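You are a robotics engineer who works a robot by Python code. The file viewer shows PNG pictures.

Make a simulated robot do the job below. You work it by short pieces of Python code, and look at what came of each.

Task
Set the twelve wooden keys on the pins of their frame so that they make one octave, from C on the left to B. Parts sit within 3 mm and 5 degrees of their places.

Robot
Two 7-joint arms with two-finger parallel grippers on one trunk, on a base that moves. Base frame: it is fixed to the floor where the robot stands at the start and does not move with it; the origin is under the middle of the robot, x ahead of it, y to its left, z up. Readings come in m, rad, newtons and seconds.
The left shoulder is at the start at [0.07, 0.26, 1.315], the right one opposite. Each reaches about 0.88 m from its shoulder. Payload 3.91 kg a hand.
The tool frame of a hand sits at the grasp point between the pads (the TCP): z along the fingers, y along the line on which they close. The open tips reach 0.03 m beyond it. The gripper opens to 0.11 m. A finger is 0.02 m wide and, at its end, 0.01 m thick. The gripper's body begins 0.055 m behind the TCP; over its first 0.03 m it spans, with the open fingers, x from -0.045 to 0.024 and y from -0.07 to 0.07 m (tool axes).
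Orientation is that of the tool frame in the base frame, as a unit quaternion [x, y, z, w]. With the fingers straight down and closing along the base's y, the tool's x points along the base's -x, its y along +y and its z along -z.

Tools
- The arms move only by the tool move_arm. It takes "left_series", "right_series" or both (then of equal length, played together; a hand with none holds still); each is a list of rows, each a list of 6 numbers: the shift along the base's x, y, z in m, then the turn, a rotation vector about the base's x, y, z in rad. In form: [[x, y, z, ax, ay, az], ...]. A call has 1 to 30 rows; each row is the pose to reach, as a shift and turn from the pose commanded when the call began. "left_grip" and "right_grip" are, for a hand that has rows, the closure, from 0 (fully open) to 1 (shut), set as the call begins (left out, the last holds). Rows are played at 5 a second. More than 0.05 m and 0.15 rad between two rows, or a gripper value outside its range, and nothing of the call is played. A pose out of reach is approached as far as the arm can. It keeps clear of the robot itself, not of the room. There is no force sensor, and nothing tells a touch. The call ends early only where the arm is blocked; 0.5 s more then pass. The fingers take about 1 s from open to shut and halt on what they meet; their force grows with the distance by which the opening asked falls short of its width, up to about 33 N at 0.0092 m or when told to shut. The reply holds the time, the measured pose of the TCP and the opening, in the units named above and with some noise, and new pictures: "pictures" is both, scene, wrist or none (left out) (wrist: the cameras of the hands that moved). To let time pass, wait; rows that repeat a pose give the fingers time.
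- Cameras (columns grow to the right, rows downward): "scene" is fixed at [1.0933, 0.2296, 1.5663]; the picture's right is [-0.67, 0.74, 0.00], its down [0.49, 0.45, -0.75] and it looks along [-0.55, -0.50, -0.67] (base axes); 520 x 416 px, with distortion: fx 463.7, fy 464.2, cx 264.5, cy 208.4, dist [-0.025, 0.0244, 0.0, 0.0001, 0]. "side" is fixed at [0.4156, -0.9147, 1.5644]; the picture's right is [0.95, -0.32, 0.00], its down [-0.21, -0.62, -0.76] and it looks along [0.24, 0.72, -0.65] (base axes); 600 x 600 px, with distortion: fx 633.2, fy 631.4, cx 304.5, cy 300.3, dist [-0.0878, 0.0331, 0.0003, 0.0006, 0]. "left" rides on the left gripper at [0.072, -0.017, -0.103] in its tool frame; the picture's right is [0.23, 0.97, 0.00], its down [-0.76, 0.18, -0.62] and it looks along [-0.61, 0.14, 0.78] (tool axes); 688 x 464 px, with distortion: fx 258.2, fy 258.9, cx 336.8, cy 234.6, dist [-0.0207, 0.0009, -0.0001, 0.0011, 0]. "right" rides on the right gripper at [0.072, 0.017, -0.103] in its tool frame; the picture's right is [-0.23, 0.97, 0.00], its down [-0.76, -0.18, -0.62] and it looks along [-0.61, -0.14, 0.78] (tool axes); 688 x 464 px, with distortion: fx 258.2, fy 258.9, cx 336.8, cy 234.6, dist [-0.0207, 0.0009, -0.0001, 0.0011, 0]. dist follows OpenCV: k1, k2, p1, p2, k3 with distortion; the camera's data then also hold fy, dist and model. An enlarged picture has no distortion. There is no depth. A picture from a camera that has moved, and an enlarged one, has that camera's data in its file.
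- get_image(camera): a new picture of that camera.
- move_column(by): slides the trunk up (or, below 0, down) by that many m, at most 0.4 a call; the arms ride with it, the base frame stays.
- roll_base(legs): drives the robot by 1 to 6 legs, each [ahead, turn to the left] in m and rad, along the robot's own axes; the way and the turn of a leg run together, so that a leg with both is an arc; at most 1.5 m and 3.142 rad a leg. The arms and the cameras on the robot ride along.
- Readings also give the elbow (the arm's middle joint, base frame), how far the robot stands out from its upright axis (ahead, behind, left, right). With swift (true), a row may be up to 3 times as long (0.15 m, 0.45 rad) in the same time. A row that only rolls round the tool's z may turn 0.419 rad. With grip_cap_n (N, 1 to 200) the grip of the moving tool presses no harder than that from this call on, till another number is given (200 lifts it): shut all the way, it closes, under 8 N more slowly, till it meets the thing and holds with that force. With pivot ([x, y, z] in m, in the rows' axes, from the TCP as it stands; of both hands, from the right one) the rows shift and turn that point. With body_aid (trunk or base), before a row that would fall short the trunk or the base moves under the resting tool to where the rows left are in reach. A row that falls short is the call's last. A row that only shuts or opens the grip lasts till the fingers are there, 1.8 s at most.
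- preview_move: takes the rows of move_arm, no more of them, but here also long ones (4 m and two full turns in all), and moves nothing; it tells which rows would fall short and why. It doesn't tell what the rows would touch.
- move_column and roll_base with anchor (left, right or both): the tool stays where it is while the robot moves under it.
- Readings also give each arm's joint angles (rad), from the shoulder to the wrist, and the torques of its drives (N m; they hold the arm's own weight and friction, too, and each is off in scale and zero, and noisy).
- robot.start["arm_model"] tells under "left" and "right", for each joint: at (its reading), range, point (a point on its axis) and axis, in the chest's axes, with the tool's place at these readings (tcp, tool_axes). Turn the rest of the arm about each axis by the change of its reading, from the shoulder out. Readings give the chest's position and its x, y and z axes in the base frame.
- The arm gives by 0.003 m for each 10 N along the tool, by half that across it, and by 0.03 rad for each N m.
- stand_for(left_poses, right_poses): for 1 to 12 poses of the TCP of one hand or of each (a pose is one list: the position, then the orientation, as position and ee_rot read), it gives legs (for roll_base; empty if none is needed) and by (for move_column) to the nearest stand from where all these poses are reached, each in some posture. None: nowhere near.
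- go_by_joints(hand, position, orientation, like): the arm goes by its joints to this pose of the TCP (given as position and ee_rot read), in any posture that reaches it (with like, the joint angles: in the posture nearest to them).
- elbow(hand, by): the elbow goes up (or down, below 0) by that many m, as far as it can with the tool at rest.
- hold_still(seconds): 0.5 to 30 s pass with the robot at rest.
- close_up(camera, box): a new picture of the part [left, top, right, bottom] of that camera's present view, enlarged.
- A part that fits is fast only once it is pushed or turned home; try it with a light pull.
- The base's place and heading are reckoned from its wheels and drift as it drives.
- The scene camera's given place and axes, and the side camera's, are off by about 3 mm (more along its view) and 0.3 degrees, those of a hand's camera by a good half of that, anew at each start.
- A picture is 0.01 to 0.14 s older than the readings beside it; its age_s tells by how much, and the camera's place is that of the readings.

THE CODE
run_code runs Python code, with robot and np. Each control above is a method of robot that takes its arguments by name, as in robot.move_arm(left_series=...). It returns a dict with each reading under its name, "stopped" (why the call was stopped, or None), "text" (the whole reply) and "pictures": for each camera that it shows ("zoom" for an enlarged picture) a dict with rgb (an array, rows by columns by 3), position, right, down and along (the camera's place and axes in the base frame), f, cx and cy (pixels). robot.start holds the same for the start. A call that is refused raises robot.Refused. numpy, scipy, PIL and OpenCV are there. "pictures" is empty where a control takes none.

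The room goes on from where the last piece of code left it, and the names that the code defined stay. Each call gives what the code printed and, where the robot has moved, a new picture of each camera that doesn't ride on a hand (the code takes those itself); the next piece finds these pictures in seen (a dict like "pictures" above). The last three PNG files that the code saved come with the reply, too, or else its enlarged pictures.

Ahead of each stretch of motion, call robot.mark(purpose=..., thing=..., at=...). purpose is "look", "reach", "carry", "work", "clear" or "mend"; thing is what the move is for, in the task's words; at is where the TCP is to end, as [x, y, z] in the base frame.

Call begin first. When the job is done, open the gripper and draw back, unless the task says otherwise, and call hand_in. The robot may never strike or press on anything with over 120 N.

Request:
begin()

```text
The code runs in /workdir/runs/start0.
clock: 0.0
left_position: [0.5256, 0.0204, 1.1726]
left_ee_rot: [0.0, 1.0, 0.0, 0.0]
left_grip_width: 0.1097
left_joint angles: [2.269, -0.099, -2.32, 1.597, -0.726, 0.675, -2.99]
left_joint torques: [17.46, 8.35, 5.03, -6.58, 0.41, 0.16, -0.11]
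left_elbow: [0.3695, 0.2008, 1.5396]
right_position: [0.4352, -0.4607, 1.1669]
right_ee_rot: [0.0, 1.0, 0.0, 0.0]
right_grip_width: 0.1101
right_joint angles: [-0.579, 2.208, 0.492, 1.991, -1.176, 0.396, 2.407]
right_joint torques: [9.99, 16.62, 5.83, -2.04, 0.06, 0.06, 0.05]
right_elbow: [0.2207, -0.5532, 1.4991]
trunk travel left (down, up): [-0.825, 0.115]
robot x, y, heading: [0.0003, -0.0018, -0.002]
stands out: [0.574, 0.284, 0.323, 0.64]
chest position: [0.0006, -0.0004, 1.3148]
chest axes: [[1.0, 0.0, -0.0002], [0.0, 1.0, 0.0002], [0.0002, -0.0002, 1.0]]
at 0 s; pictures: scene, side
```

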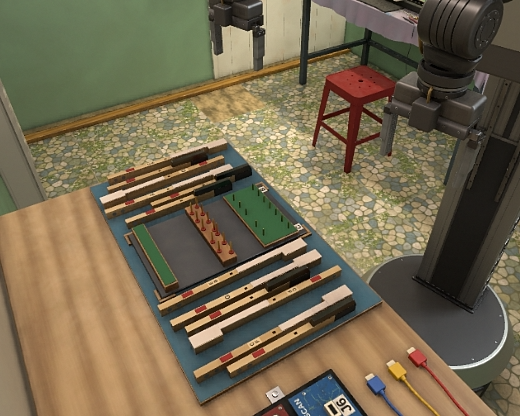

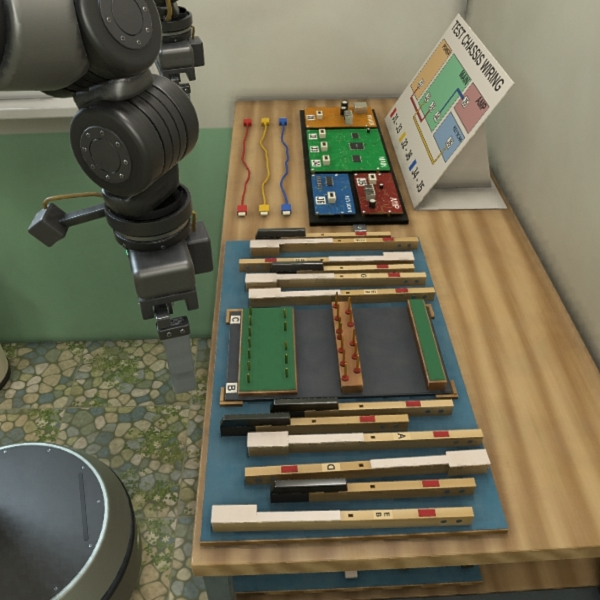

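```python
from PIL import Image
import cv2, os
print(robot.start.keys())
print(robot.start['text'] if 'text' in robot.start else '')
print(robot.start['arm_model'])
def save(p,name):
    Image.fromarray(p['rgb']).save(name)
r=robot.close_up(camera='side',box=[190,220,530,560])
print({k:v for k,v in r['pictures']['zoom'].items() if k!='rgb'}, r['pictures']['zoom']['rgb'].shape)
save(r['pictures']['zoom'],'a.png')
r=robot.close_up(camera='scene',box=[80,130,400,410])
print({k:v for k,v in r['pictures']['zoom'].items() if k!='rgb'}, r['pictures']['zoom']['rgb'].shape)
save(r['pictures']['zoom'],'b.png')
```

```text
dict_keys(['stopped', 'text', 'clock', 'left_position', 'left_ee_rot', 'left_grip_width', 'left_joint angles', 'left_joint torques', 'left_elbow', 'right_position', 'right_ee_rot', 'right_grip_width', 'right_joint angles', 'right_joint torques', 'right_elbow', 'trunk travel left (down, up)', 'robot x, y, heading', 'stands out', 'chest position', 'chest axes', 'pictures', 'arm_model'])
clock: 0.0
left_position: [0.5256, 0.0204, 1.1726]
left_ee_rot: [0.0, 1.0, 0.0, 0.0]
left_grip_width: 0.1097
left_joint angles: [2.269, -0.099, -2.32, 1.597, -0.726, 0.675, -2.99]
left_joint torques: [17.46, 8.35, 5.03, -6.58, 0.41, 0.16, -0.11]
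left_elbow: [0.3695, 0.2008, 1.5396]
right_position: [0.4352, -0.4607, 1.1669]
right_ee_rot: [0.0, 1.0, 0.0, 0.0]
right_grip_width: 0.1101
right_joint angles: [-0.579, 2.208, 0.492, 1.991, -1.176, 0.396, 2.407]
right_joint torques: [9.99, 16.62, 5.83, -2.04, 0.06, 0.06, 0.05]
right_elbow: [0.2207, -0.5532, 1.4991]
trunk travel left (down, up): [-0.825, 0.115]
robot x, y, heading: [0.0003, -0.0018, -0.002]
stands out: [0.574, 0.284, 0.323, 0.64]
chest position: [0.0006, -0.0004, 1.3148]
chest axes: [[1.0, 0.0, -0.0002], [0.0, 1.0, 0.0002], [0.0002, -0.0002, 1.0]]
{'left': {'at': [2.26875, -0.09966, -2.31884, 1.5961, -0.72606, 0.67527, -2.98992], 'range': [[-1.15192, 2.96706], [-0.40143, 2.56563], [-2.56563, 2.56563], [0.03491, 2.51327], [-1.46608, 1.46608], [-2.00713, 2.00713], [-3.00197, 3.00197]], 'point': [[0.0698, 0.1881, 0.0], [0.0698, 0.2604, 0.0], [0.1563, 0.2492, 0.0726], [0.3701, 0.2002, 0.2244], [0.478, 0.0279, 0.1083], [0.5259, 0.0206, 0.0478], [0.5259, 0.0206, -0.0072]], 'axis': [[0.0, -1.0, 0.0002], [-0.6428, 0.0002, 0.7661], [-0.7623, 0.0993, -0.6396], [0.523, 0.6768, -0.5182], [-0.7717, 0.1178, -0.625], [0.1508, 0.9886, 0.0001], [0.0002, -0.0001, 1.0]], 'slides': [False, False, False, False, False, False, False], 'tcp': [0.5258, 0.0207, -0.1422], 'tool_axes': [[-1.0, -0.0002, 0.0002], [-0.0002, 1.0, 0.0001], [-0.0002, 0.0001, -1.0]]}, 'right': {'at': [-0.58032, 2.20732, 0.49236, 1.99142, -1.17722, 0.39636, 2.40611], 'range': [[-1.15192, 2.96706], [-0.40143, 2.56563], [-2.56563, 2.56563], [0.03491, 2.51327], [-1.46608, 1.46608], [-2.00713, 2.00713], [-3.00197, 3.00197]], 'point': [[0.0698, -0.1875, 0.0001], [0.0698, -0.2599, 0.0001], [0.1068, -0.3511, 0.0566], [0.2224, -0.5554, 0.1832], [0.413, -0.4389, 0.1131], [0.4352, -0.459, 0.0416], [0.4352, -0.459, -0.0134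]], 'axis': [[0.0, -1.0, 0.0002], [-0.8364, 0.0001, 0.5481], [0.3258, -0.804, 0.4974], [-0.0071, 0.524, 0.8517], [0.6834, -0.6192, 0.3866], [0.6714, 0.7411, -0.0001], [0.0004, -0.0004, -1.0]], 'slides': [False, False, False, False, False, False, False], 'tcp': [0.4353, -0.4591, -0.1484], 'tool_axes': [[-1.0, 0.0007, -0.0004], [0.0007, 1.0, -0.0004], [0.0004, -0.0004, -1.0]]}}
{'position': array([ 0.4156, -0.9147,  1.5644]), 'right': array([ 0.9478, -0.3188,  0.    ]), 'down': array([-0.2076, -0.6171, -0.759 ]), 'along': array([ 0.242 ,  0.7194, -0.651 ]), 'f': 1091.3, 'cx': 201.4, 'cy': 140.4, 'age_s': 0.054} (600, 600, 3)
{'position': array([1.0933, 0.2296, 1.5663]), 'right': array([-0.6719,  0.7406,  0.    ]), 'down': array([ 0.4933,  0.4475, -0.7459]), 'along': array([-0.5525, -0.5012, -0.666 ]), 'f': 688.0, 'cx': 296.6, 'cy': 116.7, 'age_s': 0.052} (417, 520, 3)
at 0 s; pictures: a.png, b.png
```

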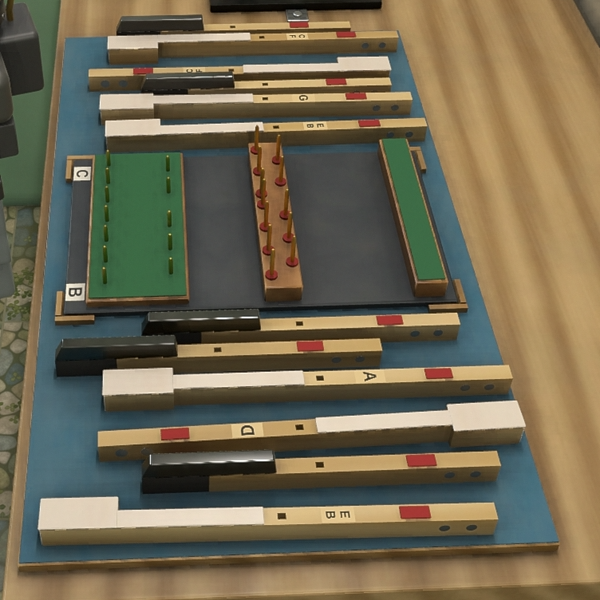

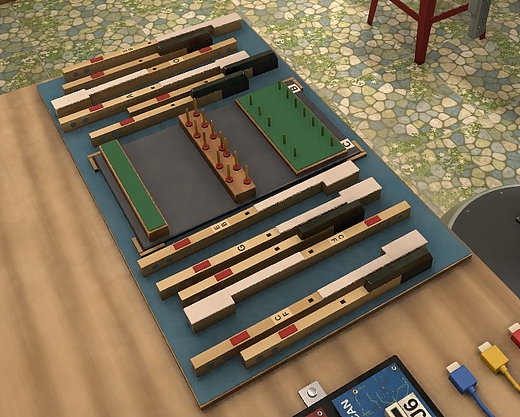

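```python
Z={}
def zoom(cam,box,name):
    r=robot.close_up(camera=cam,box=box)
    p=r['pictures']['zoom']; Z[name]=p
    save(p,name+'.png'); return p
zoom('side',[230,215,450,315],'s1')
zoom('side',[210,285,470,415],'s2')
zoom('side',[200,390,510,545],'s3')
for k in Z: print(k,Z[k]['rgb'].shape,Z[k]['f'])
```

```text
s1 (600, 600, 3) 1718.6
s2 (600, 600, 3) 1450.9
s3 (600, 600, 3) 1203.0
at 0 s; pictures: s1.png, s2.png, s3.png
```

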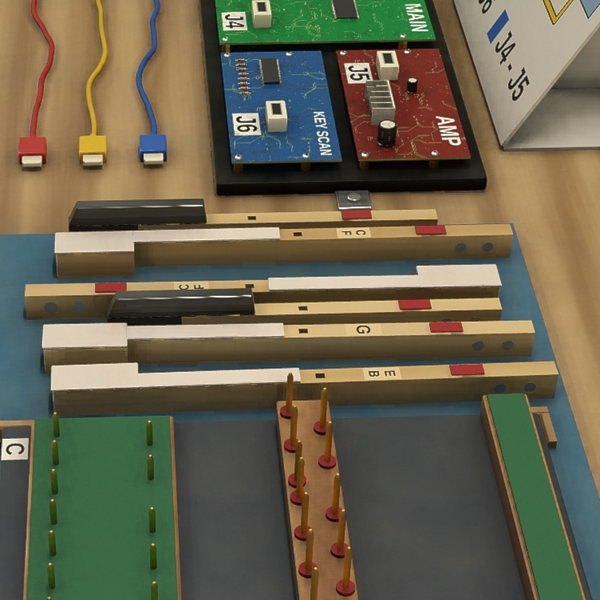

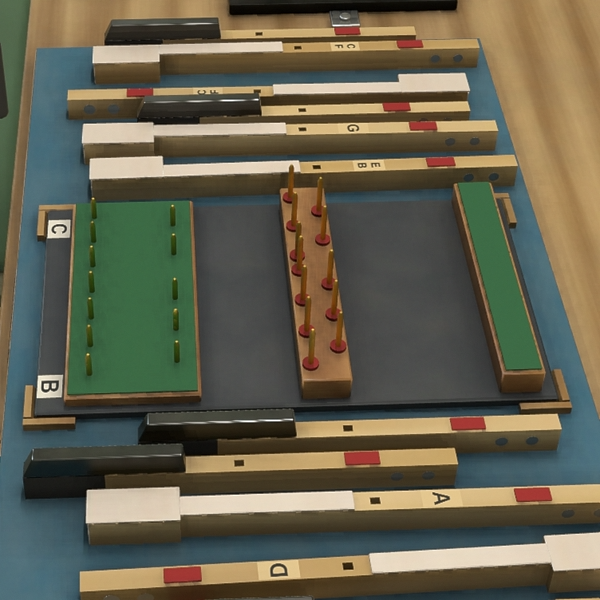

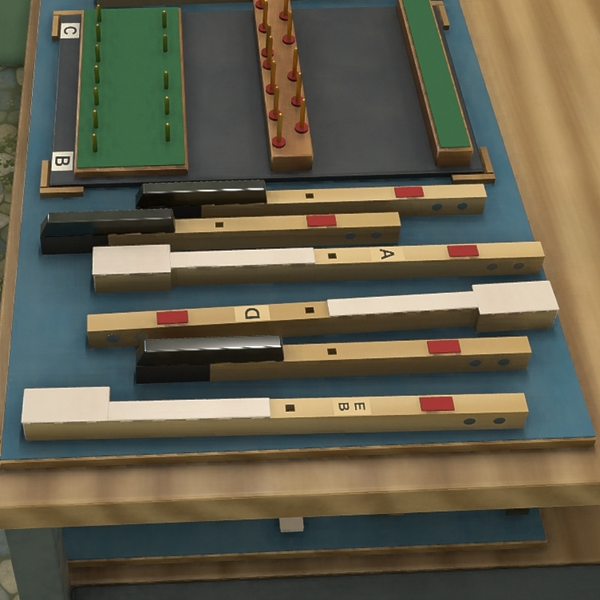

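```python
zoom('scene',[170,175,310,285],'c2')
zoom('scene',[90,130,260,250],'c1')
zoom('scene',[150,230,390,410],'c3')
for k in Z: print(k,Z[k]['rgb'].shape,Z[k]['f'])
```

```text
s1 (600, 600, 3) 1718.6
s2 (600, 600, 3) 1450.9
s3 (600, 600, 3) 1203.0
c2 (417, 520, 3) 1719.9
c1 (417, 520, 3) 1412.8
c3 (417, 520, 3) 999.6
at 0 s; pictures: c2.png, c1.png, c3.png
```

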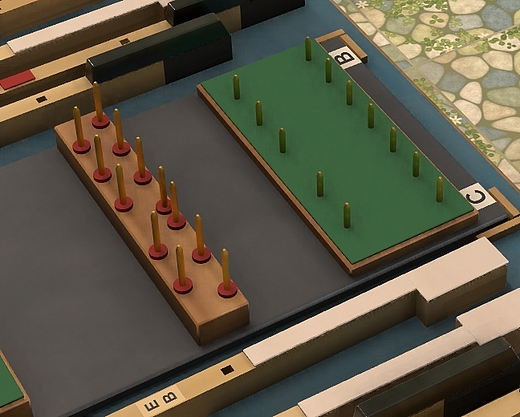

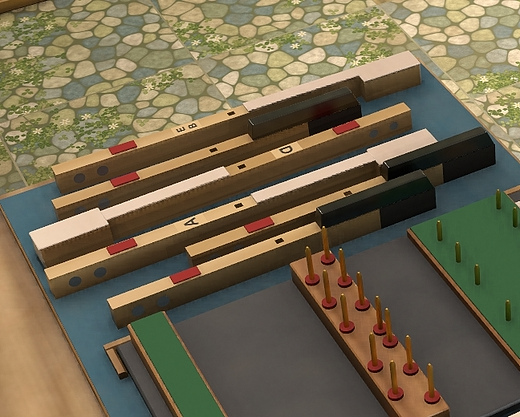

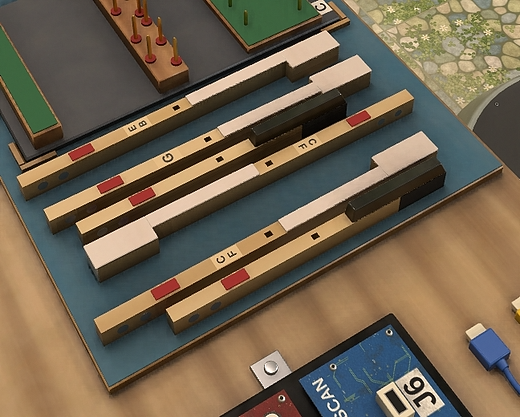

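```python
for c in ['left','right']:
    r=robot.get_image(camera=c); p=r['pictures'][c]; Z[c+'0']=p; save(p,c+'0.png')
    print({k:v for k,v in p.items() if k!='rgb'})
def ray(p,u,v):
    fx=p['f']; fy=p.get('fy',fx)
    x=(u-p['cx'])/fx; y=(v-p['cy'])/fy
    if p.get('dist') is not None:
        K=np.array([[fx,0,p['cx']],[0,fy,p['cy']],[0,0,1]])
        x,y=cv2.undistortPointsIter(np.array([[[u,v]]],float),K,np.array(p['dist'],float),None,None,(3,50,1e-9))[0,0]
    d=np.array(p['right'])*x+np.array(p['down'])*y+np.array(p['along'])
    return np.array(p['position'],float),d/np.linalg.norm(d)
def onz(p,u,v,z):
    o,d=ray(p,u,v); return o+d*(z-o[2])/d[2]
def tri(obs):
    A=np.zeros((3,3));b=np.zeros(3)
    rs=[ray(*o) for o in obs]
    for o,d in rs:
        M=np.eye(3)-np.outer(d,d);A+=M;b+=M@o
    X=np.linalg.solve(A,b)
    return X,[np.linalg.norm(np.cross(X-o,d)) for o,d in rs]
def proj(p,X):
    X=np.atleast_2d(np.array(X,float))-np.array(p['position'])
    z=X@np.array(p['along']); x=X@np.array(p['right'])/z; y=X@np.array(p['down'])/z
    if p.get('dist') is not None:
        k1,k2,p1,p2,k3=p['dist']; r2=x*x+y*y; g=1+k1*r2+k2*r2**2+k3*r2**3
        x,y=x*g+2*p1*x*y+p2*(r2+2*x*x), y*g+p1*(r2+2*y*y)+2*p2*x*y
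    return np.stack([x*p['f']+p['cx'],y*p.get('fy',p['f'])+p['cy']],-1)
np.set_printoptions(precision=4,suppress=True,linewidth=160)
for nm,a,b in [('EBhole',('s1',320,375.5),('c3',176,107)),('Ghole',('s1',303,330.5),('c3',208,139)),('CFhole',('s1',298,234),('c3',269,234)),('blk',('s1',252,218),('c3',315.5,236)),
  ('Ahole',('s3',332,256),('c1',238.5,205.5)),('Dhole',('s3',309,310),('c1',241,166.5)),('EB2',('s3',290,408),('c1',231,113.5)),
  ('Cpin top',('s2',291.5,166),('c2',225,249)),('Bpin top',('s2',312,327),('c2',97,83)),('Cpin base',('s2',289,197),('c2',227,288)),('Bpin base',('s2',310.5,363),('c2',100,120)),
  ('Cfront top',('s2',94,198),('c2',439,177)),('Bfront top',('s2',88,354),('c2',308,38)),('mat',('s3',596,437),('c1',0,201))]:
    print(nm,*tri([(Z[a[0]],a[1],a[2]),(Z[b[0]],b[1],b[2])]))
```

```text
{'position': array([0.4519, 0.0036, 1.2752]), 'right': array([-2.282e-01,  9.736e-01,  5.000e-04]), 'down': array([0.7616, 0.1782, 0.6231]), 'along': array([ 0.6065,  0.1426, -0.7822]), 'f': 258.2, 'cx': 336.8, 'cy': 234.6, 'fy': 258.9, 'dist': array([-0.0207,  0.0009, -0.0001,  0.0011,  0.    ]), 'model': 'radial', 'age_s': 0.047}
{'position': array([ 0.3651, -0.4424,  1.2705]), 'right': array([2.280e-01, 9.737e-01, 4.000e-04]), 'down': array([ 0.7615, -0.1785,  0.6231]), 'along': array([ 0.6068, -0.1417, -0.782 ]), 'f': 258.2, 'cx': 336.8, 'cy': 234.6, 'fy': 258.9, 'dist': array([-0.0207,  0.0009, -0.0001,  0.0011,  0.    ]), 'model': 'radial', 'age_s': 0.045}
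EBhole [ 0.7272 -0.1917  0.9097] [np.float64(0.005046408662190584), np.float64(0.005046408662190678)]
Ghole [ 0.7335 -0.1478  0.9094] [np.float64(0.005001374283842839), np.float64(0.0050013742838428575)]
CFhole [ 0.7676 -0.0506  0.909 ] [np.float64(0.0049611465378822895), np.float64(0.004961146537882298)]
blk [ 0.7453 -0.0233  0.909 ] [np.float64(0.004952261500090902), np.float64(0.004952261500090847)]
Ahole [ 0.6509 -0.4705  0.9101] [np.float64(0.005739880208138282), np.float64(0.005739880208138334)]
Dhole [ 0.6202 -0.5051  0.9105] [np.float64(0.005547986185763315), np.float64(0.005547986185763177)]
EB2 [ 0.5826 -0.5648  0.9106] [np.float64(0.006146209158590089), np.float64(0.006146209158589971)]
Cpin top [ 0.694  -0.2249  0.946 ] [np.float64(0.005507463125905679), np.float64(0.00550746312590552)]
Bpin top [ 0.6521 -0.3685  0.9474] [np.float64(0.00555938438027597), np.float64(0.005559384380276015)]
Cpin base [ 0.6939 -0.2246  0.9181] [np.float64(0.00485259421687793), np.float64(0.004852594216877971)]
Bpin base [ 0.6517 -0.3705  0.9185] [np.float64(0.005490611351709573), np.float64(0.005490611351709448)]
Cfront top [ 0.5661 -0.1914  0.9265] [np.float64(0.005628929634968989), np.float64(0.0056289296349689676)]
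Bfront top [ 0.5261 -0.3266  0.9259] [np.float64(0.005888140490252822), np.float64(0.005888140490252667)]
mat [ 0.7547 -0.6314  0.8904] [np.float64(0.006229490366591605), np.float64(0.006229490366591678)]
at 0 s; pictures: left0.png, right0.png
```

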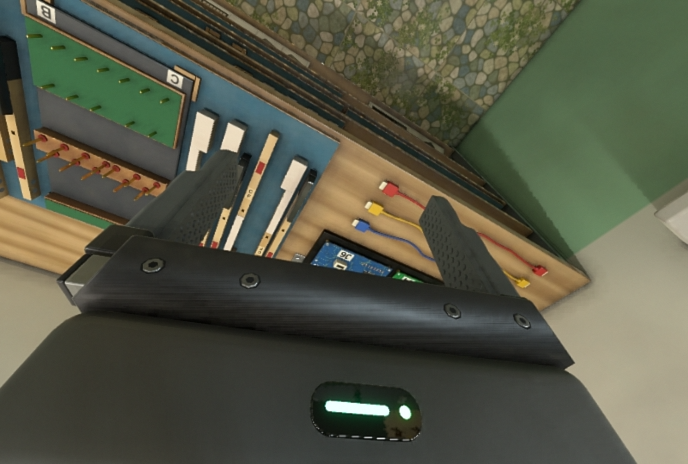

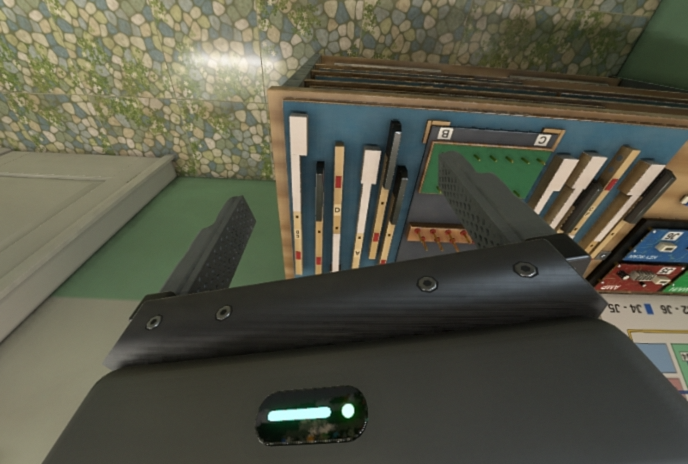

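```python
zoom('left',[0,0,220,220],'l1')
zoom('right',[400,100,600,260],'r1')
zoom('right',[270,90,450,280],'r2')
for k in ['l1','r1','r2']: print(k,{a:b for a,b in Z[k].items() if a!='rgb'},Z[k]['rgb'].shape)
```

```text
l1 {'position': array([0.4519, 0.0036, 1.2752]), 'right': array([-0.2282,  0.9736,  0.0005]), 'down': array([0.7616, 0.1782, 0.6231]), 'along': array([ 0.6065,  0.1426, -0.7822]), 'f': 508.9, 'cx': 735.1, 'cy': 487.3, 'age_s': 0.047} (459, 688, 3)
r1 {'position': array([ 0.3651, -0.4424,  1.2705]), 'right': array([0.228 , 0.9737, 0.0004]), 'down': array([ 0.7615, -0.1785,  0.6231]), 'along': array([ 0.6068, -0.1417, -0.782 ]), 'f': 724.9, 'cx': -122.9, 'cy': 386.1, 'age_s': 0.045} (459, 688, 3)
r2 {'position': array([ 0.3651, -0.4424,  1.2705]), 'right': array([0.228 , 0.9737, 0.0004]), 'down': array([ 0.7615, -0.1785,  0.6231]), 'along': array([ 0.6068, -0.1417, -0.782 ]), 'f': 620.3, 'cx': 287.9, 'cy': 349.5, 'age_s': 0.045} (459, 688, 3)
at 0 s; pictures: l1.png, r1.png, r2.png
```

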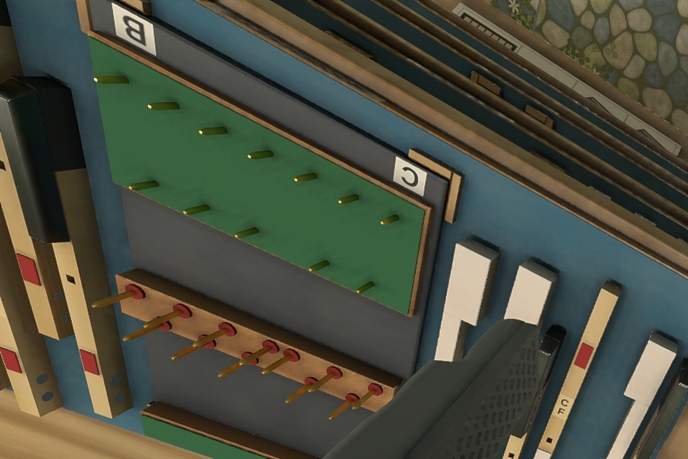

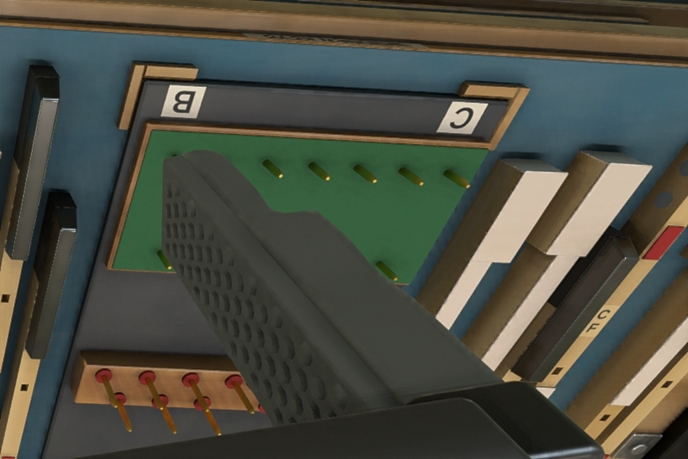

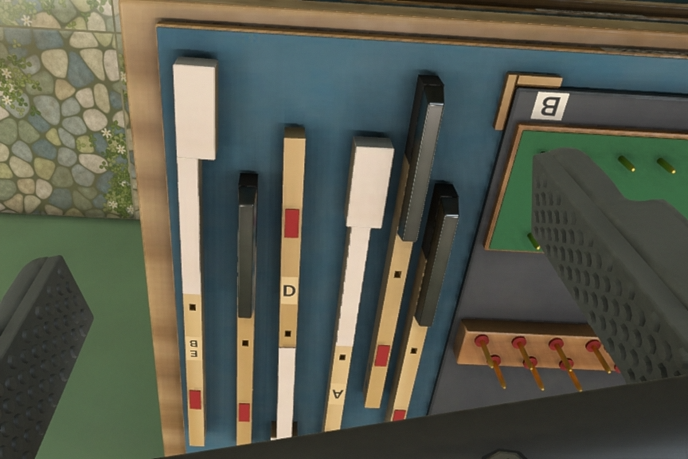

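```python
from scipy import ndimage as ndi
from scipy.spatial.transform import Rotation as Rot
from scipy.optimize import least_squares
S0=robot.start['pictures']
print({k:v for k,v in S0['side'].items() if k!='rgb'})
def darkblob(p,u,v,rad,amin=4,amax=1e9,frac=0.5):
    g=p['rgb'].astype(float).mean(2)
    u0,v0=int(round(u)),int(round(v))
    a,b=max(0,v0-rad),max(0,u0-rad)
    w=g[a:v0+rad+1,b:u0+rad+1]
    ws=cv2.GaussianBlur(w,(0,0),0.8)
    hi=np.percentile(ws,85); lo=ws.min()
    lab,n=ndi.label(ws<lo+frac*(hi-lo))
    best=None
    for i in range(1,n+1):
        m=lab==i
        if m[0].any() or m[-1].any() or m[:,0].any() or m[:,-1].any(): continue
        if not amin<=m.sum()<=amax: continue
        yy,xx=np.nonzero(m); c=np.array([xx.mean()+b,yy.mean()+a]); d=np.hypot(c[0]-u,c[1]-v)
        if best is None or d<best[0]: best=(d,c,m.sum())
    return None if best is None else (best[1],best[2])
# names by position on the mat, left (+y) to right
man={'k1':[('s1',252,218),('c3',315.5,236)],
'CF1':[('s1',298,234),('c3',269,234)],
'CF2':[('s1',249,286),('c3',268.5,163),('r1',667,384)],
'k2':[('s1',303,308),('c3',220,159.5)],
'G':[('s1',303,330.5),('c3',208,139)],
'EB1':[('s1',320,375.5),('c3',176,107)],
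'k3':[('s3',309,196),('c1',280.5,241),('r2',413.5,351),('l1',71,279)],
'k4':[('s3',219,225),('c1',348,194),('r2',397.5,274)],
'A':[('s3',332,256),('c1',238.5,205.5),('r2',342,357)],
'D':[('s3',309,310),('c1',241,166.5),('r2',287.5,333)],
'k5':[('s3',332,351.5),('c1',213,150),('r2',245,343)],
'EB2':[('s3',290,408),('c1',231,113.5),('r2',192.5,307)]}
obs={}
for k,l in man.items():
    obs[k]=[]
    for n,u,v in l:
        b=darkblob(Z[n],u,v,8)
        c=b[0] if b is not None and np.hypot(b[0][0]-u,b[0][1]-v)<2.5 else np.array([u,v])
        obs[k].append((n,c[0],c[1])); print(k,n,u,v,b)
obs['Cpt']=[('s2',291.5,166),('c2',225,249),('l1',329,421)]
obs['Bpt']=[('s2',312,327),('c2',97,83),('l1',93,306)]
obs['Cft']=[('s2',94,198),('c2',439,177),('l1',381,223),('r1',468,185)]
obs['Bft']=[('s2',88,354),('c2',308,38),('l1',95,79)]
obs['Dft']=[('s2',92.5,223),('c2',415.5,152),('l1',340,201),('r1',421,183)]
obs['Clab']=[('s2',58.5,229),('c2',476,197),('l1',409,177),('r1',463,117)]
obs['Blab']=[('s2',49,386),('c2',342,58),('l1',134,31),('r1',185,101)]
camof={'s':'side','c':'scene','l':'left','r':'right'}
def adj(p,x):
    q=dict(p); R=Rot.from_rotvec(x[3:6]).as_matrix()
    q['position']=np.array(p['position'])+x[:3]
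    for a in ['right','down','along']: q[a]=R@np.array(p[a])
    return q
names=list(obs); X0=np.array([tri([(Z[n],u,v) for n,u,v in obs[k]])[0] for k in names])
cs='sclr'; sig={'s':(.003,.0052),'c':(.003,.0052),'l':(.0018,.003),'r':(.0018,.003)}
def res(x):
    C={c:x[6*i:6*i+6] for i,c in enumerate(cs)}; X=x[24:].reshape(-1,3); r=[]
    for c in cs: r+=list(C[c][:3]/sig[c][0])+list(C[c][3:]/sig[c][1])
    for k,Xi in zip(names,X):
        for n,u,v in obs[k]: r+=list((proj(adj(Z[n],C[n[0]]),Xi)[0]-[u,v])/(0.5 if k in man else 1.2))
    zs=X[:12,2]; r+=list((zs-zs.mean())/0.0002)
    return np.array(r)
s=least_squares(res,np.r_[np.zeros(24),X0.ravel()],loss='soft_l1',x_scale=1e-3)
CAL={camof[c]:s.x[6*i:6*i+6] for i,c in enumerate(cs)}; print(CAL, s.cost)
P0=dict(zip(names,s.x[24:].reshape(-1,3)))
for k in names: print(k,P0[k],[np.round(proj(adj(Z[n],CAL[camof[n[0]]]),P0[k])[0]-[u,v],1) for n,u,v in obs[k]])
```

```text
{'position': array([ 0.4156, -0.9147,  1.5644]), 'right': array([ 0.9478, -0.3188,  0.    ]), 'down': array([-0.2076, -0.6171, -0.759 ]), 'along': array([ 0.242 ,  0.7194, -0.651 ]), 'f': 633.2, 'cx': 304.5, 'cy': 300.3, 'fy': 631.4, 'dist': array([-0.0878,  0.0331,  0.0003,  0.0006,  0.    ]), 'model': 'radial', 'age_s': 0.054}
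k1 s1 252 218 (array([251.6207, 217.5517]), np.int64(29))
k1 c3 315.5 236 (array([314.6176, 235.7941]), np.int64(34))
CF1 s1 298 234 (array([297.5862, 233.6552]), np.int64(29))
CF1 c3 269 234 (array([268.2286, 233.6286]), np.int64(35))
CF2 s1 249 286 None
CF2 c3 268.5 163 (array([268.5, 163. ]), np.int64(26))
CF2 r1 667 384 (array([666.381 , 383.9524]), np.int64(42))
k2 s1 303 308 (array([302.5, 307.6]), np.int64(30))
k2 c3 220 159.5 (array([219.    , 158.7407]), np.int64(27))
G s1 303 330.5 (array([302.7647, 330.5   ]), np.int64(34))
G c3 208 139 (array([207.1667, 138.7917]), np.int64(24))
EB1 s1 320 375.5 (array([319.9444, 375.4722]), np.int64(36))
EB1 c3 176 107 (array([175.7727, 107.2273]), np.int64(22))
k3 s3 309 196 (array([309.0968, 195.2581]), np.int64(31))
k3 c1 280.5 241 (array([278.8387, 240.3548]), np.int64(31))
k3 r2 413.5 351 (array([413.4074, 350.2963]), np.int64(27))
k3 l1 71 279 (array([ 70.4222, 279.    ]), np.int64(45))
k4 s3 219 225 (array([219., 224.]), np.int64(35))
k4 c1 348 194 None
k4 r2 397.5 274 (array([397.1282, 274.0769]), np.int64(39))
A s3 332 256 (array([331.6829, 255.5854]), np.int64(41))
A c1 238.5 205.5 (array([238.3704, 205.037 ]), np.int64(27))
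A r2 342 357 (array([341.9167, 356.9167]), np.int64(24))
D s3 309 310 (array([309.2826, 309.6522]), np.int64(46))
D c1 241 166.5 (array([241.3333, 166.25  ]), np.int64(24))
D r2 287.5 333 (array([287.4138, 333.2759]), np.int64(29))
k5 s3 332 351.5 (array([331.6735, 351.2653]), np.int64(49))
k5 c1 213 150 (array([212.9091, 149.6364]), np.int64(22))
k5 r2 245 343 (array([244.7778, 343.037 ]), np.int64(27))
EB2 s3 290 408 (array([289.7593, 407.7037]), np.int64(54))
EB2 c1 231 113.5 (array([230.6842, 113.    ]), np.int64(19))
EB2 r2 192.5 307 (array([192.0333, 306.6333]), np.int64(30))
{'side': array([-0.0034, -0.0027,  0.001 ,  0.0004, -0.005 ,  0.0016]), 'scene': array([ 0.001 , -0.0007, -0.0009, -0.0027, -0.0041,  0.0085]), 'left': array([-0.0007, -0.0009, -0.0008, -0.0028,  0.0015,  0.0034]), 'right': array([ 0.0014,  0.0088,  0.0008, -0.0319,  0.0144, -0.0043])} 265.3065667042569
k1 [ 0.7481 -0.0263  0.9099] [array([ 0., -0.]), array([ 0., -0.])]
CF1 [ 0.7705 -0.0534  0.91  ] [array([-0.1,  0.1]), array([-0.1,  0.1])]
CF2 [ 0.7213 -0.0965  0.9101] [array([ 0.2, -1.2]), array([0.5, 0.3]), array([-90.1,  -5.3])]
k2 [ 0.745  -0.1293  0.91  ] [array([0.2, 0.1]), array([ 0.3, -0. ])]
G [ 0.7369 -0.1508  0.9099] [array([0.2, 0. ]), array([ 0.2, -0.1])]
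EB1 [ 0.731  -0.1942  0.9099] [array([-0. , -0.1]), array([-0.1, -0. ])]
k3 [ 0.661  -0.421   0.9099] [array([-0.1,  0.4]), array([ 0.3, -0. ]), array([0.4, 1.3]), array([-0.2,  0.1])]
k4 [ 0.5927 -0.4246  0.9098] [array([-0.3, -0.2]), array([-0.2, -0.4]), array([0.1, 0.3])]
A [ 0.6556 -0.4737  0.9099] [array([-0.1,  0.1]), array([ 0.1, -0.1]), array([0.1, 0.5])]
D [ 0.6252 -0.5084  0.9099] [array([ 0. , -0.1]), array([0.1, 0.1]), array([-0.1, -0. ])]
k5 [ 0.6269 -0.5411  0.91  ] [array([ 0.2, -0.1]), array([-0.1,  0. ]), array([-0.1, -0.6])]
EB2 [ 0.5879 -0.5688  0.91  ] [array([ 0.2, -0.1]), array([-0. ,  0.2]), array([-0.1, -0.6])]
Cpt [ 0.6979 -0.2281  0.9468] [array([ 0. , -0.8]), array([-2. , -0.7]), array([ 22.6, -12.6])]
Bpt [ 0.6558 -0.3723  0.9474] [array([-0.7,  0.6]), array([-0.3, -1.4]), array([0.7, 0.7])]
Cft [ 0.5682 -0.1968  0.9244] [array([-1.2,  3. ]), array([-1.1,  1. ]), array([-0.5, -0.7]), array([3.1, 1.1])]
Bft [ 0.5291 -0.3318  0.9257] [array([-1. ,  0.4]), array([-0.3, -0.8]), array([0.3, 0.6])]
Dft [ 0.5616 -0.2193  0.9244] [array([-0.7,  1.5]), array([-0.9,  1. ]), array([-1.1,  0.2]), array([2.2, 0. ])]
Clab [ 0.5447 -0.1894  0.8979] [array([0.1, 1.6]), array([-1.9,  0.3]), array([-0.2, -0.3]), array([ 4.2, -0. ])]
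Blab [ 0.5057 -0.325   0.8993] [array([ 0.2, -1. ]), array([ 1.2, -0.1]), array([ 0.4, -0.3]), array([-1.9,  0.5])]
at 0 s; pictures: none, as the robot has not moved
```

```python
obs['CF2']=obs['CF2'][:2]; obs['Cpt']=obs['Cpt'][:2]
X0=np.array([tri([(Z[n],u,v) for n,u,v in obs[k]])[0] for k in names])
s=least_squares(res,np.r_[np.zeros(24),X0.ravel()],x_scale=1e-3)
CAL={camof[c]:s.x[6*i:6*i+6] for i,c in enumerate(cs)}; print(CAL, s.cost)
P0=dict(zip(names,s.x[24:].reshape(-1,3)))
for k in names: print(k,P0[k],[np.round(proj(adj(Z[n],CAL[camof[n[0]]]),P0[k])[0]-[u,v],1) for n,u,v in obs[k]])
d=P0['Cpt']-P0['Bpt']; d2=P0['Cft']-P0['Bft']; print(np.degrees(np.arctan2(-d[0],d[1])),np.degrees(np.arctan2(-d2[0],d2[1])),np.linalg.norm(d),np.linalg.norm(d2))
TH=np.arctan2(-(d+d2)[0],(d+d2)[1])
U=np.array([np.cos(TH),np.sin(TH),0]);V=np.array([-np.sin(TH),np.cos(TH),0])
def uv(X): X=np.array(X); return np.array([X@U,X@V,X[2]])
for k in names: print(k,uv(P0[k]))
def rect(p,z,u0,u1,v0,v1,res=0.0005,grid=0.05):
    us=np.arange(u0,u1,res); vs=np.arange(v1,v0,-res)
    uu,vv=np.meshgrid(us,vs)
    X=uu[...,None]*U+vv[...,None]*V+np.array([0,0,z])
    q=proj(p,X.reshape(-1,3)).reshape(uu.shape+(2,)).astype(np.float32)
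    im=cv2.remap(p['rgb'],q[...,0],q[...,1],cv2.INTER_CUBIC)
    if grid:
        for g in np.arange(np.ceil(u0/grid)*grid,u1,grid):
            x=int(round((g-u0)/res)); cv2.line(im,(x,0),(x,10),(255,255,0),1); cv2.putText(im,'%.3f'%g,(x+2,20),0,0.35,(255,255,0),1)
        for g in np.arange(np.ceil(v0/grid)*grid,v1,grid):
            y=int(round((v1-g)/res)); cv2.line(im,(0,y),(10,y),(255,255,0),1); cv2.putText(im,'%.3f'%g,(12,y+4),0,0.35,(255,255,0),1)
    return im
def mosaic(cam,z,u0,u1,v0,v1,res=0.0005,n=(3,5),grid=0.05):
    base=adj(robot.get_image(camera=cam)['pictures'][cam],CAL[cam])
    us=np.arange(u0,u1,res); vs=np.arange(v1,v0,-res); uu,vv=np.meshgrid(us,vs)
    X=uu[...,None]*U+vv[...,None]*V+np.array([0,0,z]); im=np.zeros(uu.shape+(3,),np.uint8)
    H,W=base['rgb'].shape[:2]
    for ii in np.array_split(np.arange(len(vs)),n[1]):
        for jj in np.array_split(np.arange(len(us)),n[0]):
            x=X[np.ix_(ii,jj)]; q=proj(base,x.reshape(-1,3)); lo=np.maximum(q.min(0)-4,0); hi=np.minimum(q.max(0)+4,[W,H])
            p=adj(robot.close_up(camera=cam,box=[int(lo[0]),int(lo[1]),int(hi[0]),int(hi[1])])['pictures']['zoom'],CAL[cam])
            q=proj(p,x.reshape(-1,3)).reshape(x.shape[:2]+(2,)).astype(np.float32)
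            im[np.ix_(ii,jj)]=cv2.remap(p['rgb'],q[...,0],q[...,1],cv2.INTER_CUBIC)
    if grid:
        for g in np.arange(np.ceil(u0/grid)*grid,u1,grid):
            x=int(round((g-u0)/res)); cv2.line(im,(x,0),(x,10),(255,255,0),1); cv2.putText(im,'%.3f'%g,(x+2,20),0,0.35,(255,255,0),1)
        for g in np.arange(np.ceil(v0/grid)*grid,v1,grid):
            y=int(round((v1-g)/res)); cv2.line(im,(0,y),(10,y),(255,255,0),1); cv2.putText(im,'%.3f'%g,(12,y+4),0,0.35,(255,255,0),1)
    return im
ZT=P0['A'][2]
Image.fromarray(mosaic('side',ZT,0.5,0.95,-0.45,0.25)).save('m1.png')
Image.fromarray(mosaic('scene',ZT,0.5,0.95,-0.45,0.25)).save('m2.png')
```

```text
{'side': array([ 0.0004,  0.002 ,  0.0013,  0.0015,  0.001 , -0.0005]), 'scene': array([ 0.0018, -0.0022, -0.0002, -0.0006, -0.0033,  0.0059]), 'left': array([ 0.0011,  0.0004,  0.0004, -0.0003, -0.0006,  0.0002]), 'right': array([-0.0019, -0.0003, -0.0008, -0.0024,  0.0022,  0.0018])} 12.037123385406971
k1 [ 0.7485 -0.025   0.9118] [array([-0. ,  0.1]), array([-0. ,  0.1])]
CF1 [ 0.7708 -0.0521  0.9118] [array([-0.1,  0. ]), array([-0.1,  0.1])]
CF2 [ 0.7213 -0.0956  0.9117] [array([ 0.1, -0.1]), array([ 0.1, -0.2])]
k2 [ 0.7452 -0.1277  0.9118] [array([0.2, 0.2]), array([0.3, 0. ])]
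G [ 0.7371 -0.149   0.9118] [array([0.1, 0. ]), array([ 0.2, -0.1])]
EB1 [ 0.7312 -0.1923  0.9118] [array([-0., -0.]), array([-0.1, -0. ])]
k3 [ 0.6613 -0.4178  0.9118] [array([0.2, 0.1]), array([0.1, 0.2]), array([ 0.2, -0. ]), array([-0.1, -0.1])]
k4 [ 0.5932 -0.4214  0.9117] [array([0. , 0.2]), array([-0.5, -0.4]), array([ 0.5, -0.3])]
A [ 0.6557 -0.4703  0.9118] [array([ 0.1, -0. ]), array([ 0., -0.]), array([-0., -0.])]
D [ 0.6252 -0.5049  0.9118] [array([0., 0.]), array([0.1, 0.1]), array([-0.,  0.])]
k5 [ 0.6268 -0.5373  0.9118] [array([ 0.1, -0.2]), array([0., 0.]), array([-0.2, -0.1])]
EB2 [ 0.5877 -0.5648  0.9118] [array([-0.1, -0.1]), array([0.2, 0.2]), array([-0.3,  0.3])]
Cpt [ 0.6977 -0.2255  0.948 ] [array([-1. , -0.3]), array([-0.7,  0.3])]
Bpt [ 0.6561 -0.3693  0.9492] [array([-0.6,  0.5]), array([-0.5, -1.1]), array([0.9, 0.5])]
Cft [ 0.5695 -0.1932  0.9284] [array([-1.1,  0.3]), array([-0.1,  0.2]), array([-0. ,  0.2]), array([-0. ,  0.6])]
Bft [ 0.5301 -0.3283  0.9279] [array([-0.7,  0.2]), array([-0.3, -0.4]), array([0.2, 0.5])]
Dft [ 0.5629 -0.2157  0.9278] [array([-0.6, -0.5]), array([-0.1,  0.7]), array([-0.7,  0.7]), array([-0.2, -0.6])]
Clab [ 0.5459 -0.1857  0.9016] [array([ 0.2, -0.6]), array([-0.6, -0.2]), array([ 0.4, -0.3]), array([-0.1, -0.3])]
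Blab [ 0.5069 -0.3215  0.9016] [array([ 0.8, -0.9]), array([1.2, 0.4]), array([ 0.1, -0.7]), array([-0.9,  0.5])]
-16.135006267466853 -16.24911889803021 0.1496930780944205 0.14076299208986412
k1 [0.7258 0.1847 0.9118]
CF1 [0.7547 0.1649 0.9118]
CF2 [0.7194 0.1093 0.9117]
k2 [0.7513 0.0852 0.9118]
G [0.7494 0.0624 0.9118]
EB1 [0.7558 0.0192 0.9118]
k3 [ 0.7516 -0.2168  0.9118]
k4 [ 0.6872 -0.2393  0.9117]
A [ 0.7608 -0.2689  0.9118]
D [ 0.7412 -0.3105  0.9118]
k5 [ 0.7517 -0.3413  0.9118]
EB2 [ 0.7219 -0.3785  0.9118]
Cpt [ 0.733  -0.0221  0.948 ]
Bpt [ 0.7331 -0.1717  0.9492]
Cft [ 0.6008 -0.0267  0.9284]
Bft [ 0.6006 -0.1675  0.9279]
Dft [ 0.6007 -0.0502  0.9278]
Clab [ 0.576  -0.0261  0.9016]
Blab [ 0.5764 -0.1674  0.9016]
at 0 s; pictures: m1.png, m2.png
```

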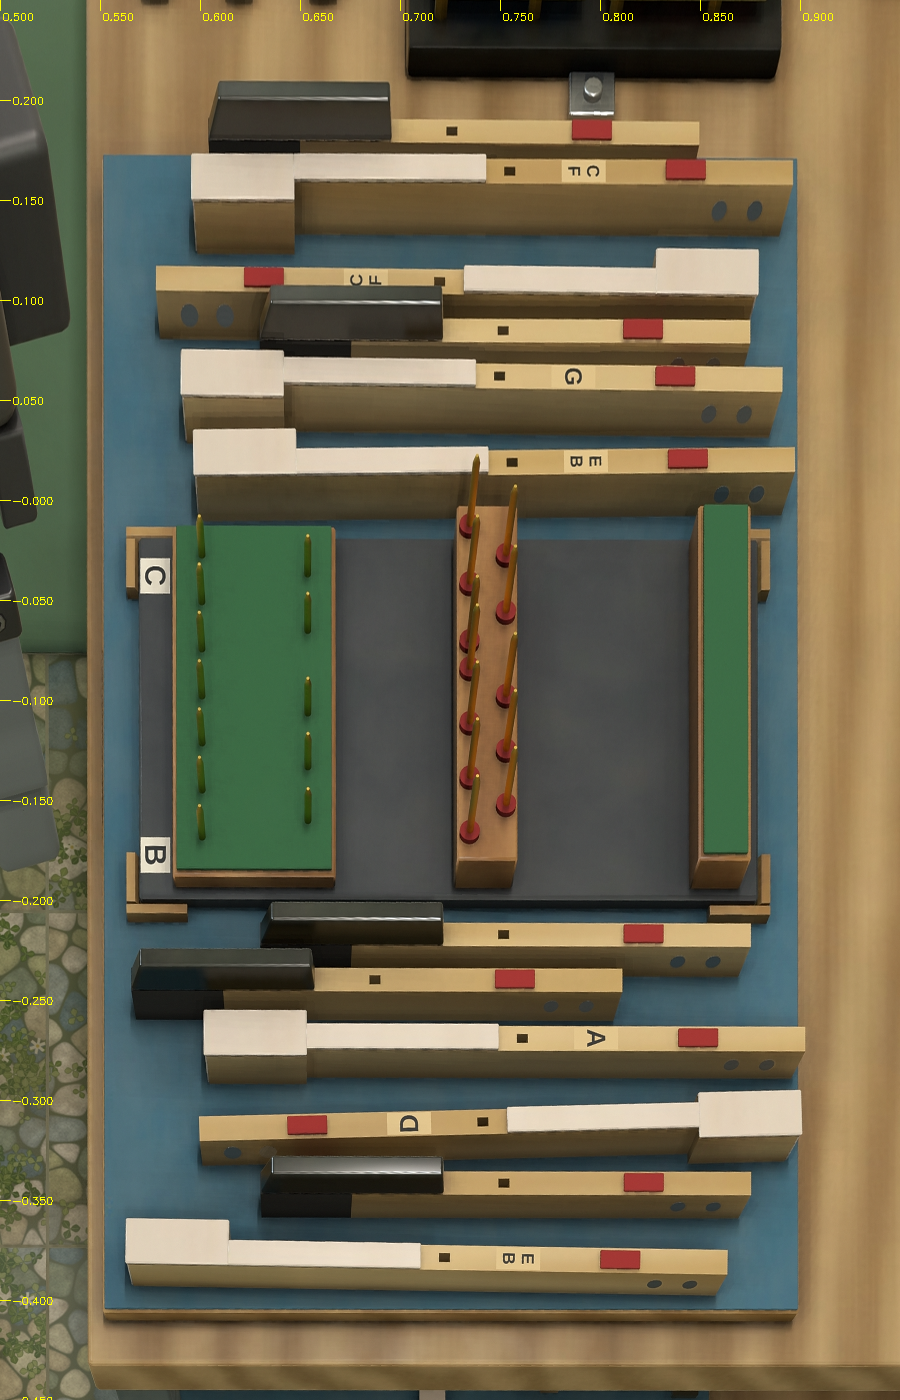

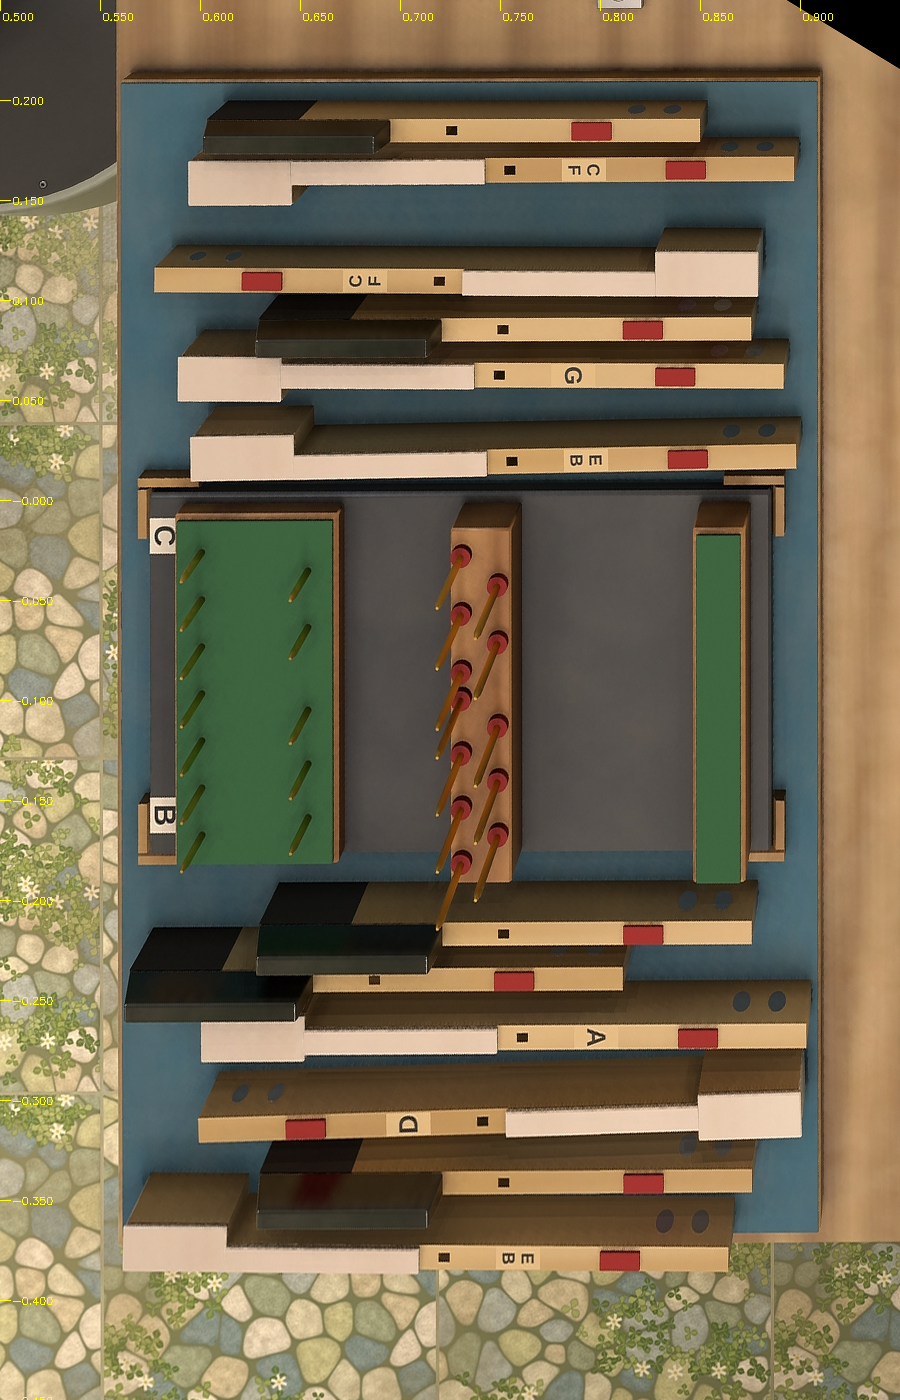

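```python
zoom('side',[130,300,230,400],'f1')
zoom('scene',[195,0,290,76],'f2')
zoom('side',[215,385,315,485],'f3')
```

```text
at 0 s; pictures: f1.png, f2.png, f3.png
```

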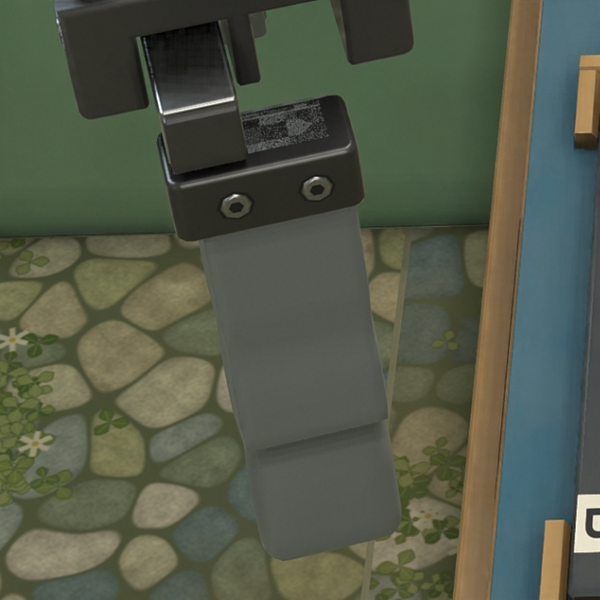

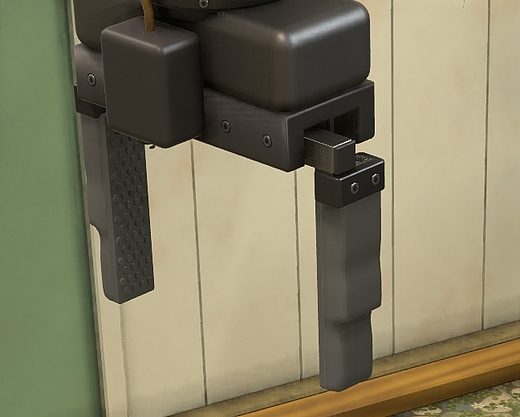

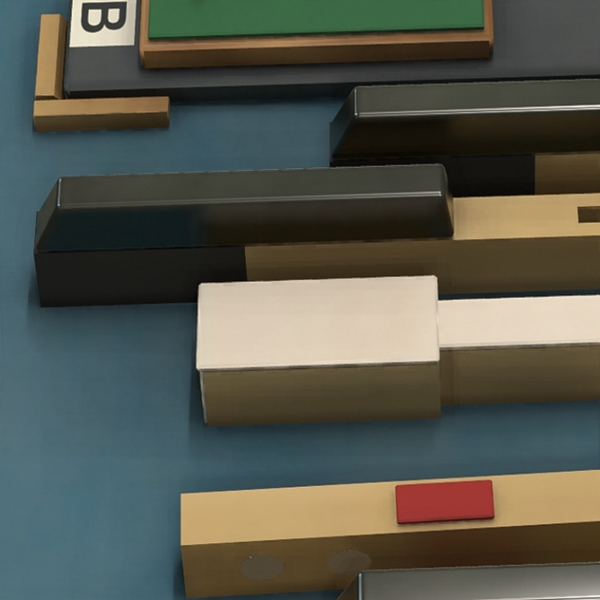

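```python
def C(n): return adj(Z[n],CAL[{'f1':'side','f3':'side','f2':'scene'}.get(n,camof.get(n[0]))])
def onplane(p,u,v,n,c):
    o,d=ray(p,u,v); n=np.array(n,float); return o+d*(c-o@n)/(d@n)
tcp=np.array([0.4352,-0.4600,1.1669])
# finger near side camera: outer face at y=tcp_y-0.055-0.01
for nm,q in dict(tipL=(268,562),tipR=(403,538),stepL=(250,450),stepR=(386,420),topL=(203,242),topR=(358,208)).items():
    print(nm,onplane(C('f1'),*q,[0,1,0],tcp[1]-0.065)-tcp)
# k4 side face plane v=-0.2393-0.006
for nm,q in dict(bot=(41,306),woodtop=(37,252),woodtop2=(246,246),capend_bot=(453,238)).items():
    print(nm,uv(onplane(C('f3'),*q,V,-0.2393-0.006)))
for nm,q in dict(captop_nf=(57,203),captop_nb=(447,190)).items():
    for w in (0.004,0.005): print(nm,w,uv(onplane(C('f3'),*q,V,-0.2393-w)))
for nm,q in dict(captop_ff=(59,177),captop_fb=(445,165)).items():
    for w in (0.004,0.005): print(nm,w,uv(onplane(C('f3'),*q,V,-0.2393+w)))
zoom('side',[235,295,335,395],'s4'); zoom('side',[300,290,400,390],'s5'); zoom('scene',[180,195,267,265],'c4')
```

```text
tipL [-0.0109 -0.065  -0.0275]
tipR [ 0.0092 -0.065  -0.0295]
stepL [-0.0102 -0.065  -0.0033]
stepR [ 0.0096 -0.065  -0.0037]
topL [-0.0108 -0.065   0.0389]
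topR [ 0.0107 -0.065   0.0388]
bot [ 0.5655 -0.2453  0.8935]
woodtop [ 0.5663 -0.2453  0.9124]
woodtop2 [ 0.6118 -0.2453  0.912 ]
capend_bot [ 0.657  -0.2453  0.9123]
captop_nf 0.004 [ 0.5717 -0.2433  0.9264]
captop_nf 0.005 [ 0.5719 -0.2443  0.9276]
captop_nb 0.004 [ 0.6559 -0.2433  0.9263]
captop_nb 0.005 [ 0.6559 -0.2443  0.9275]
captop_ff 0.004 [ 0.5716 -0.2353  0.9253]
captop_ff 0.005 [ 0.5715 -0.2343  0.9241]
captop_fb 0.004 [ 0.6557 -0.2353  0.9249]
captop_fb 0.005 [ 0.6557 -0.2343  0.9237]
at 0 s; pictures: s4.png, s5.png, c4.png
```

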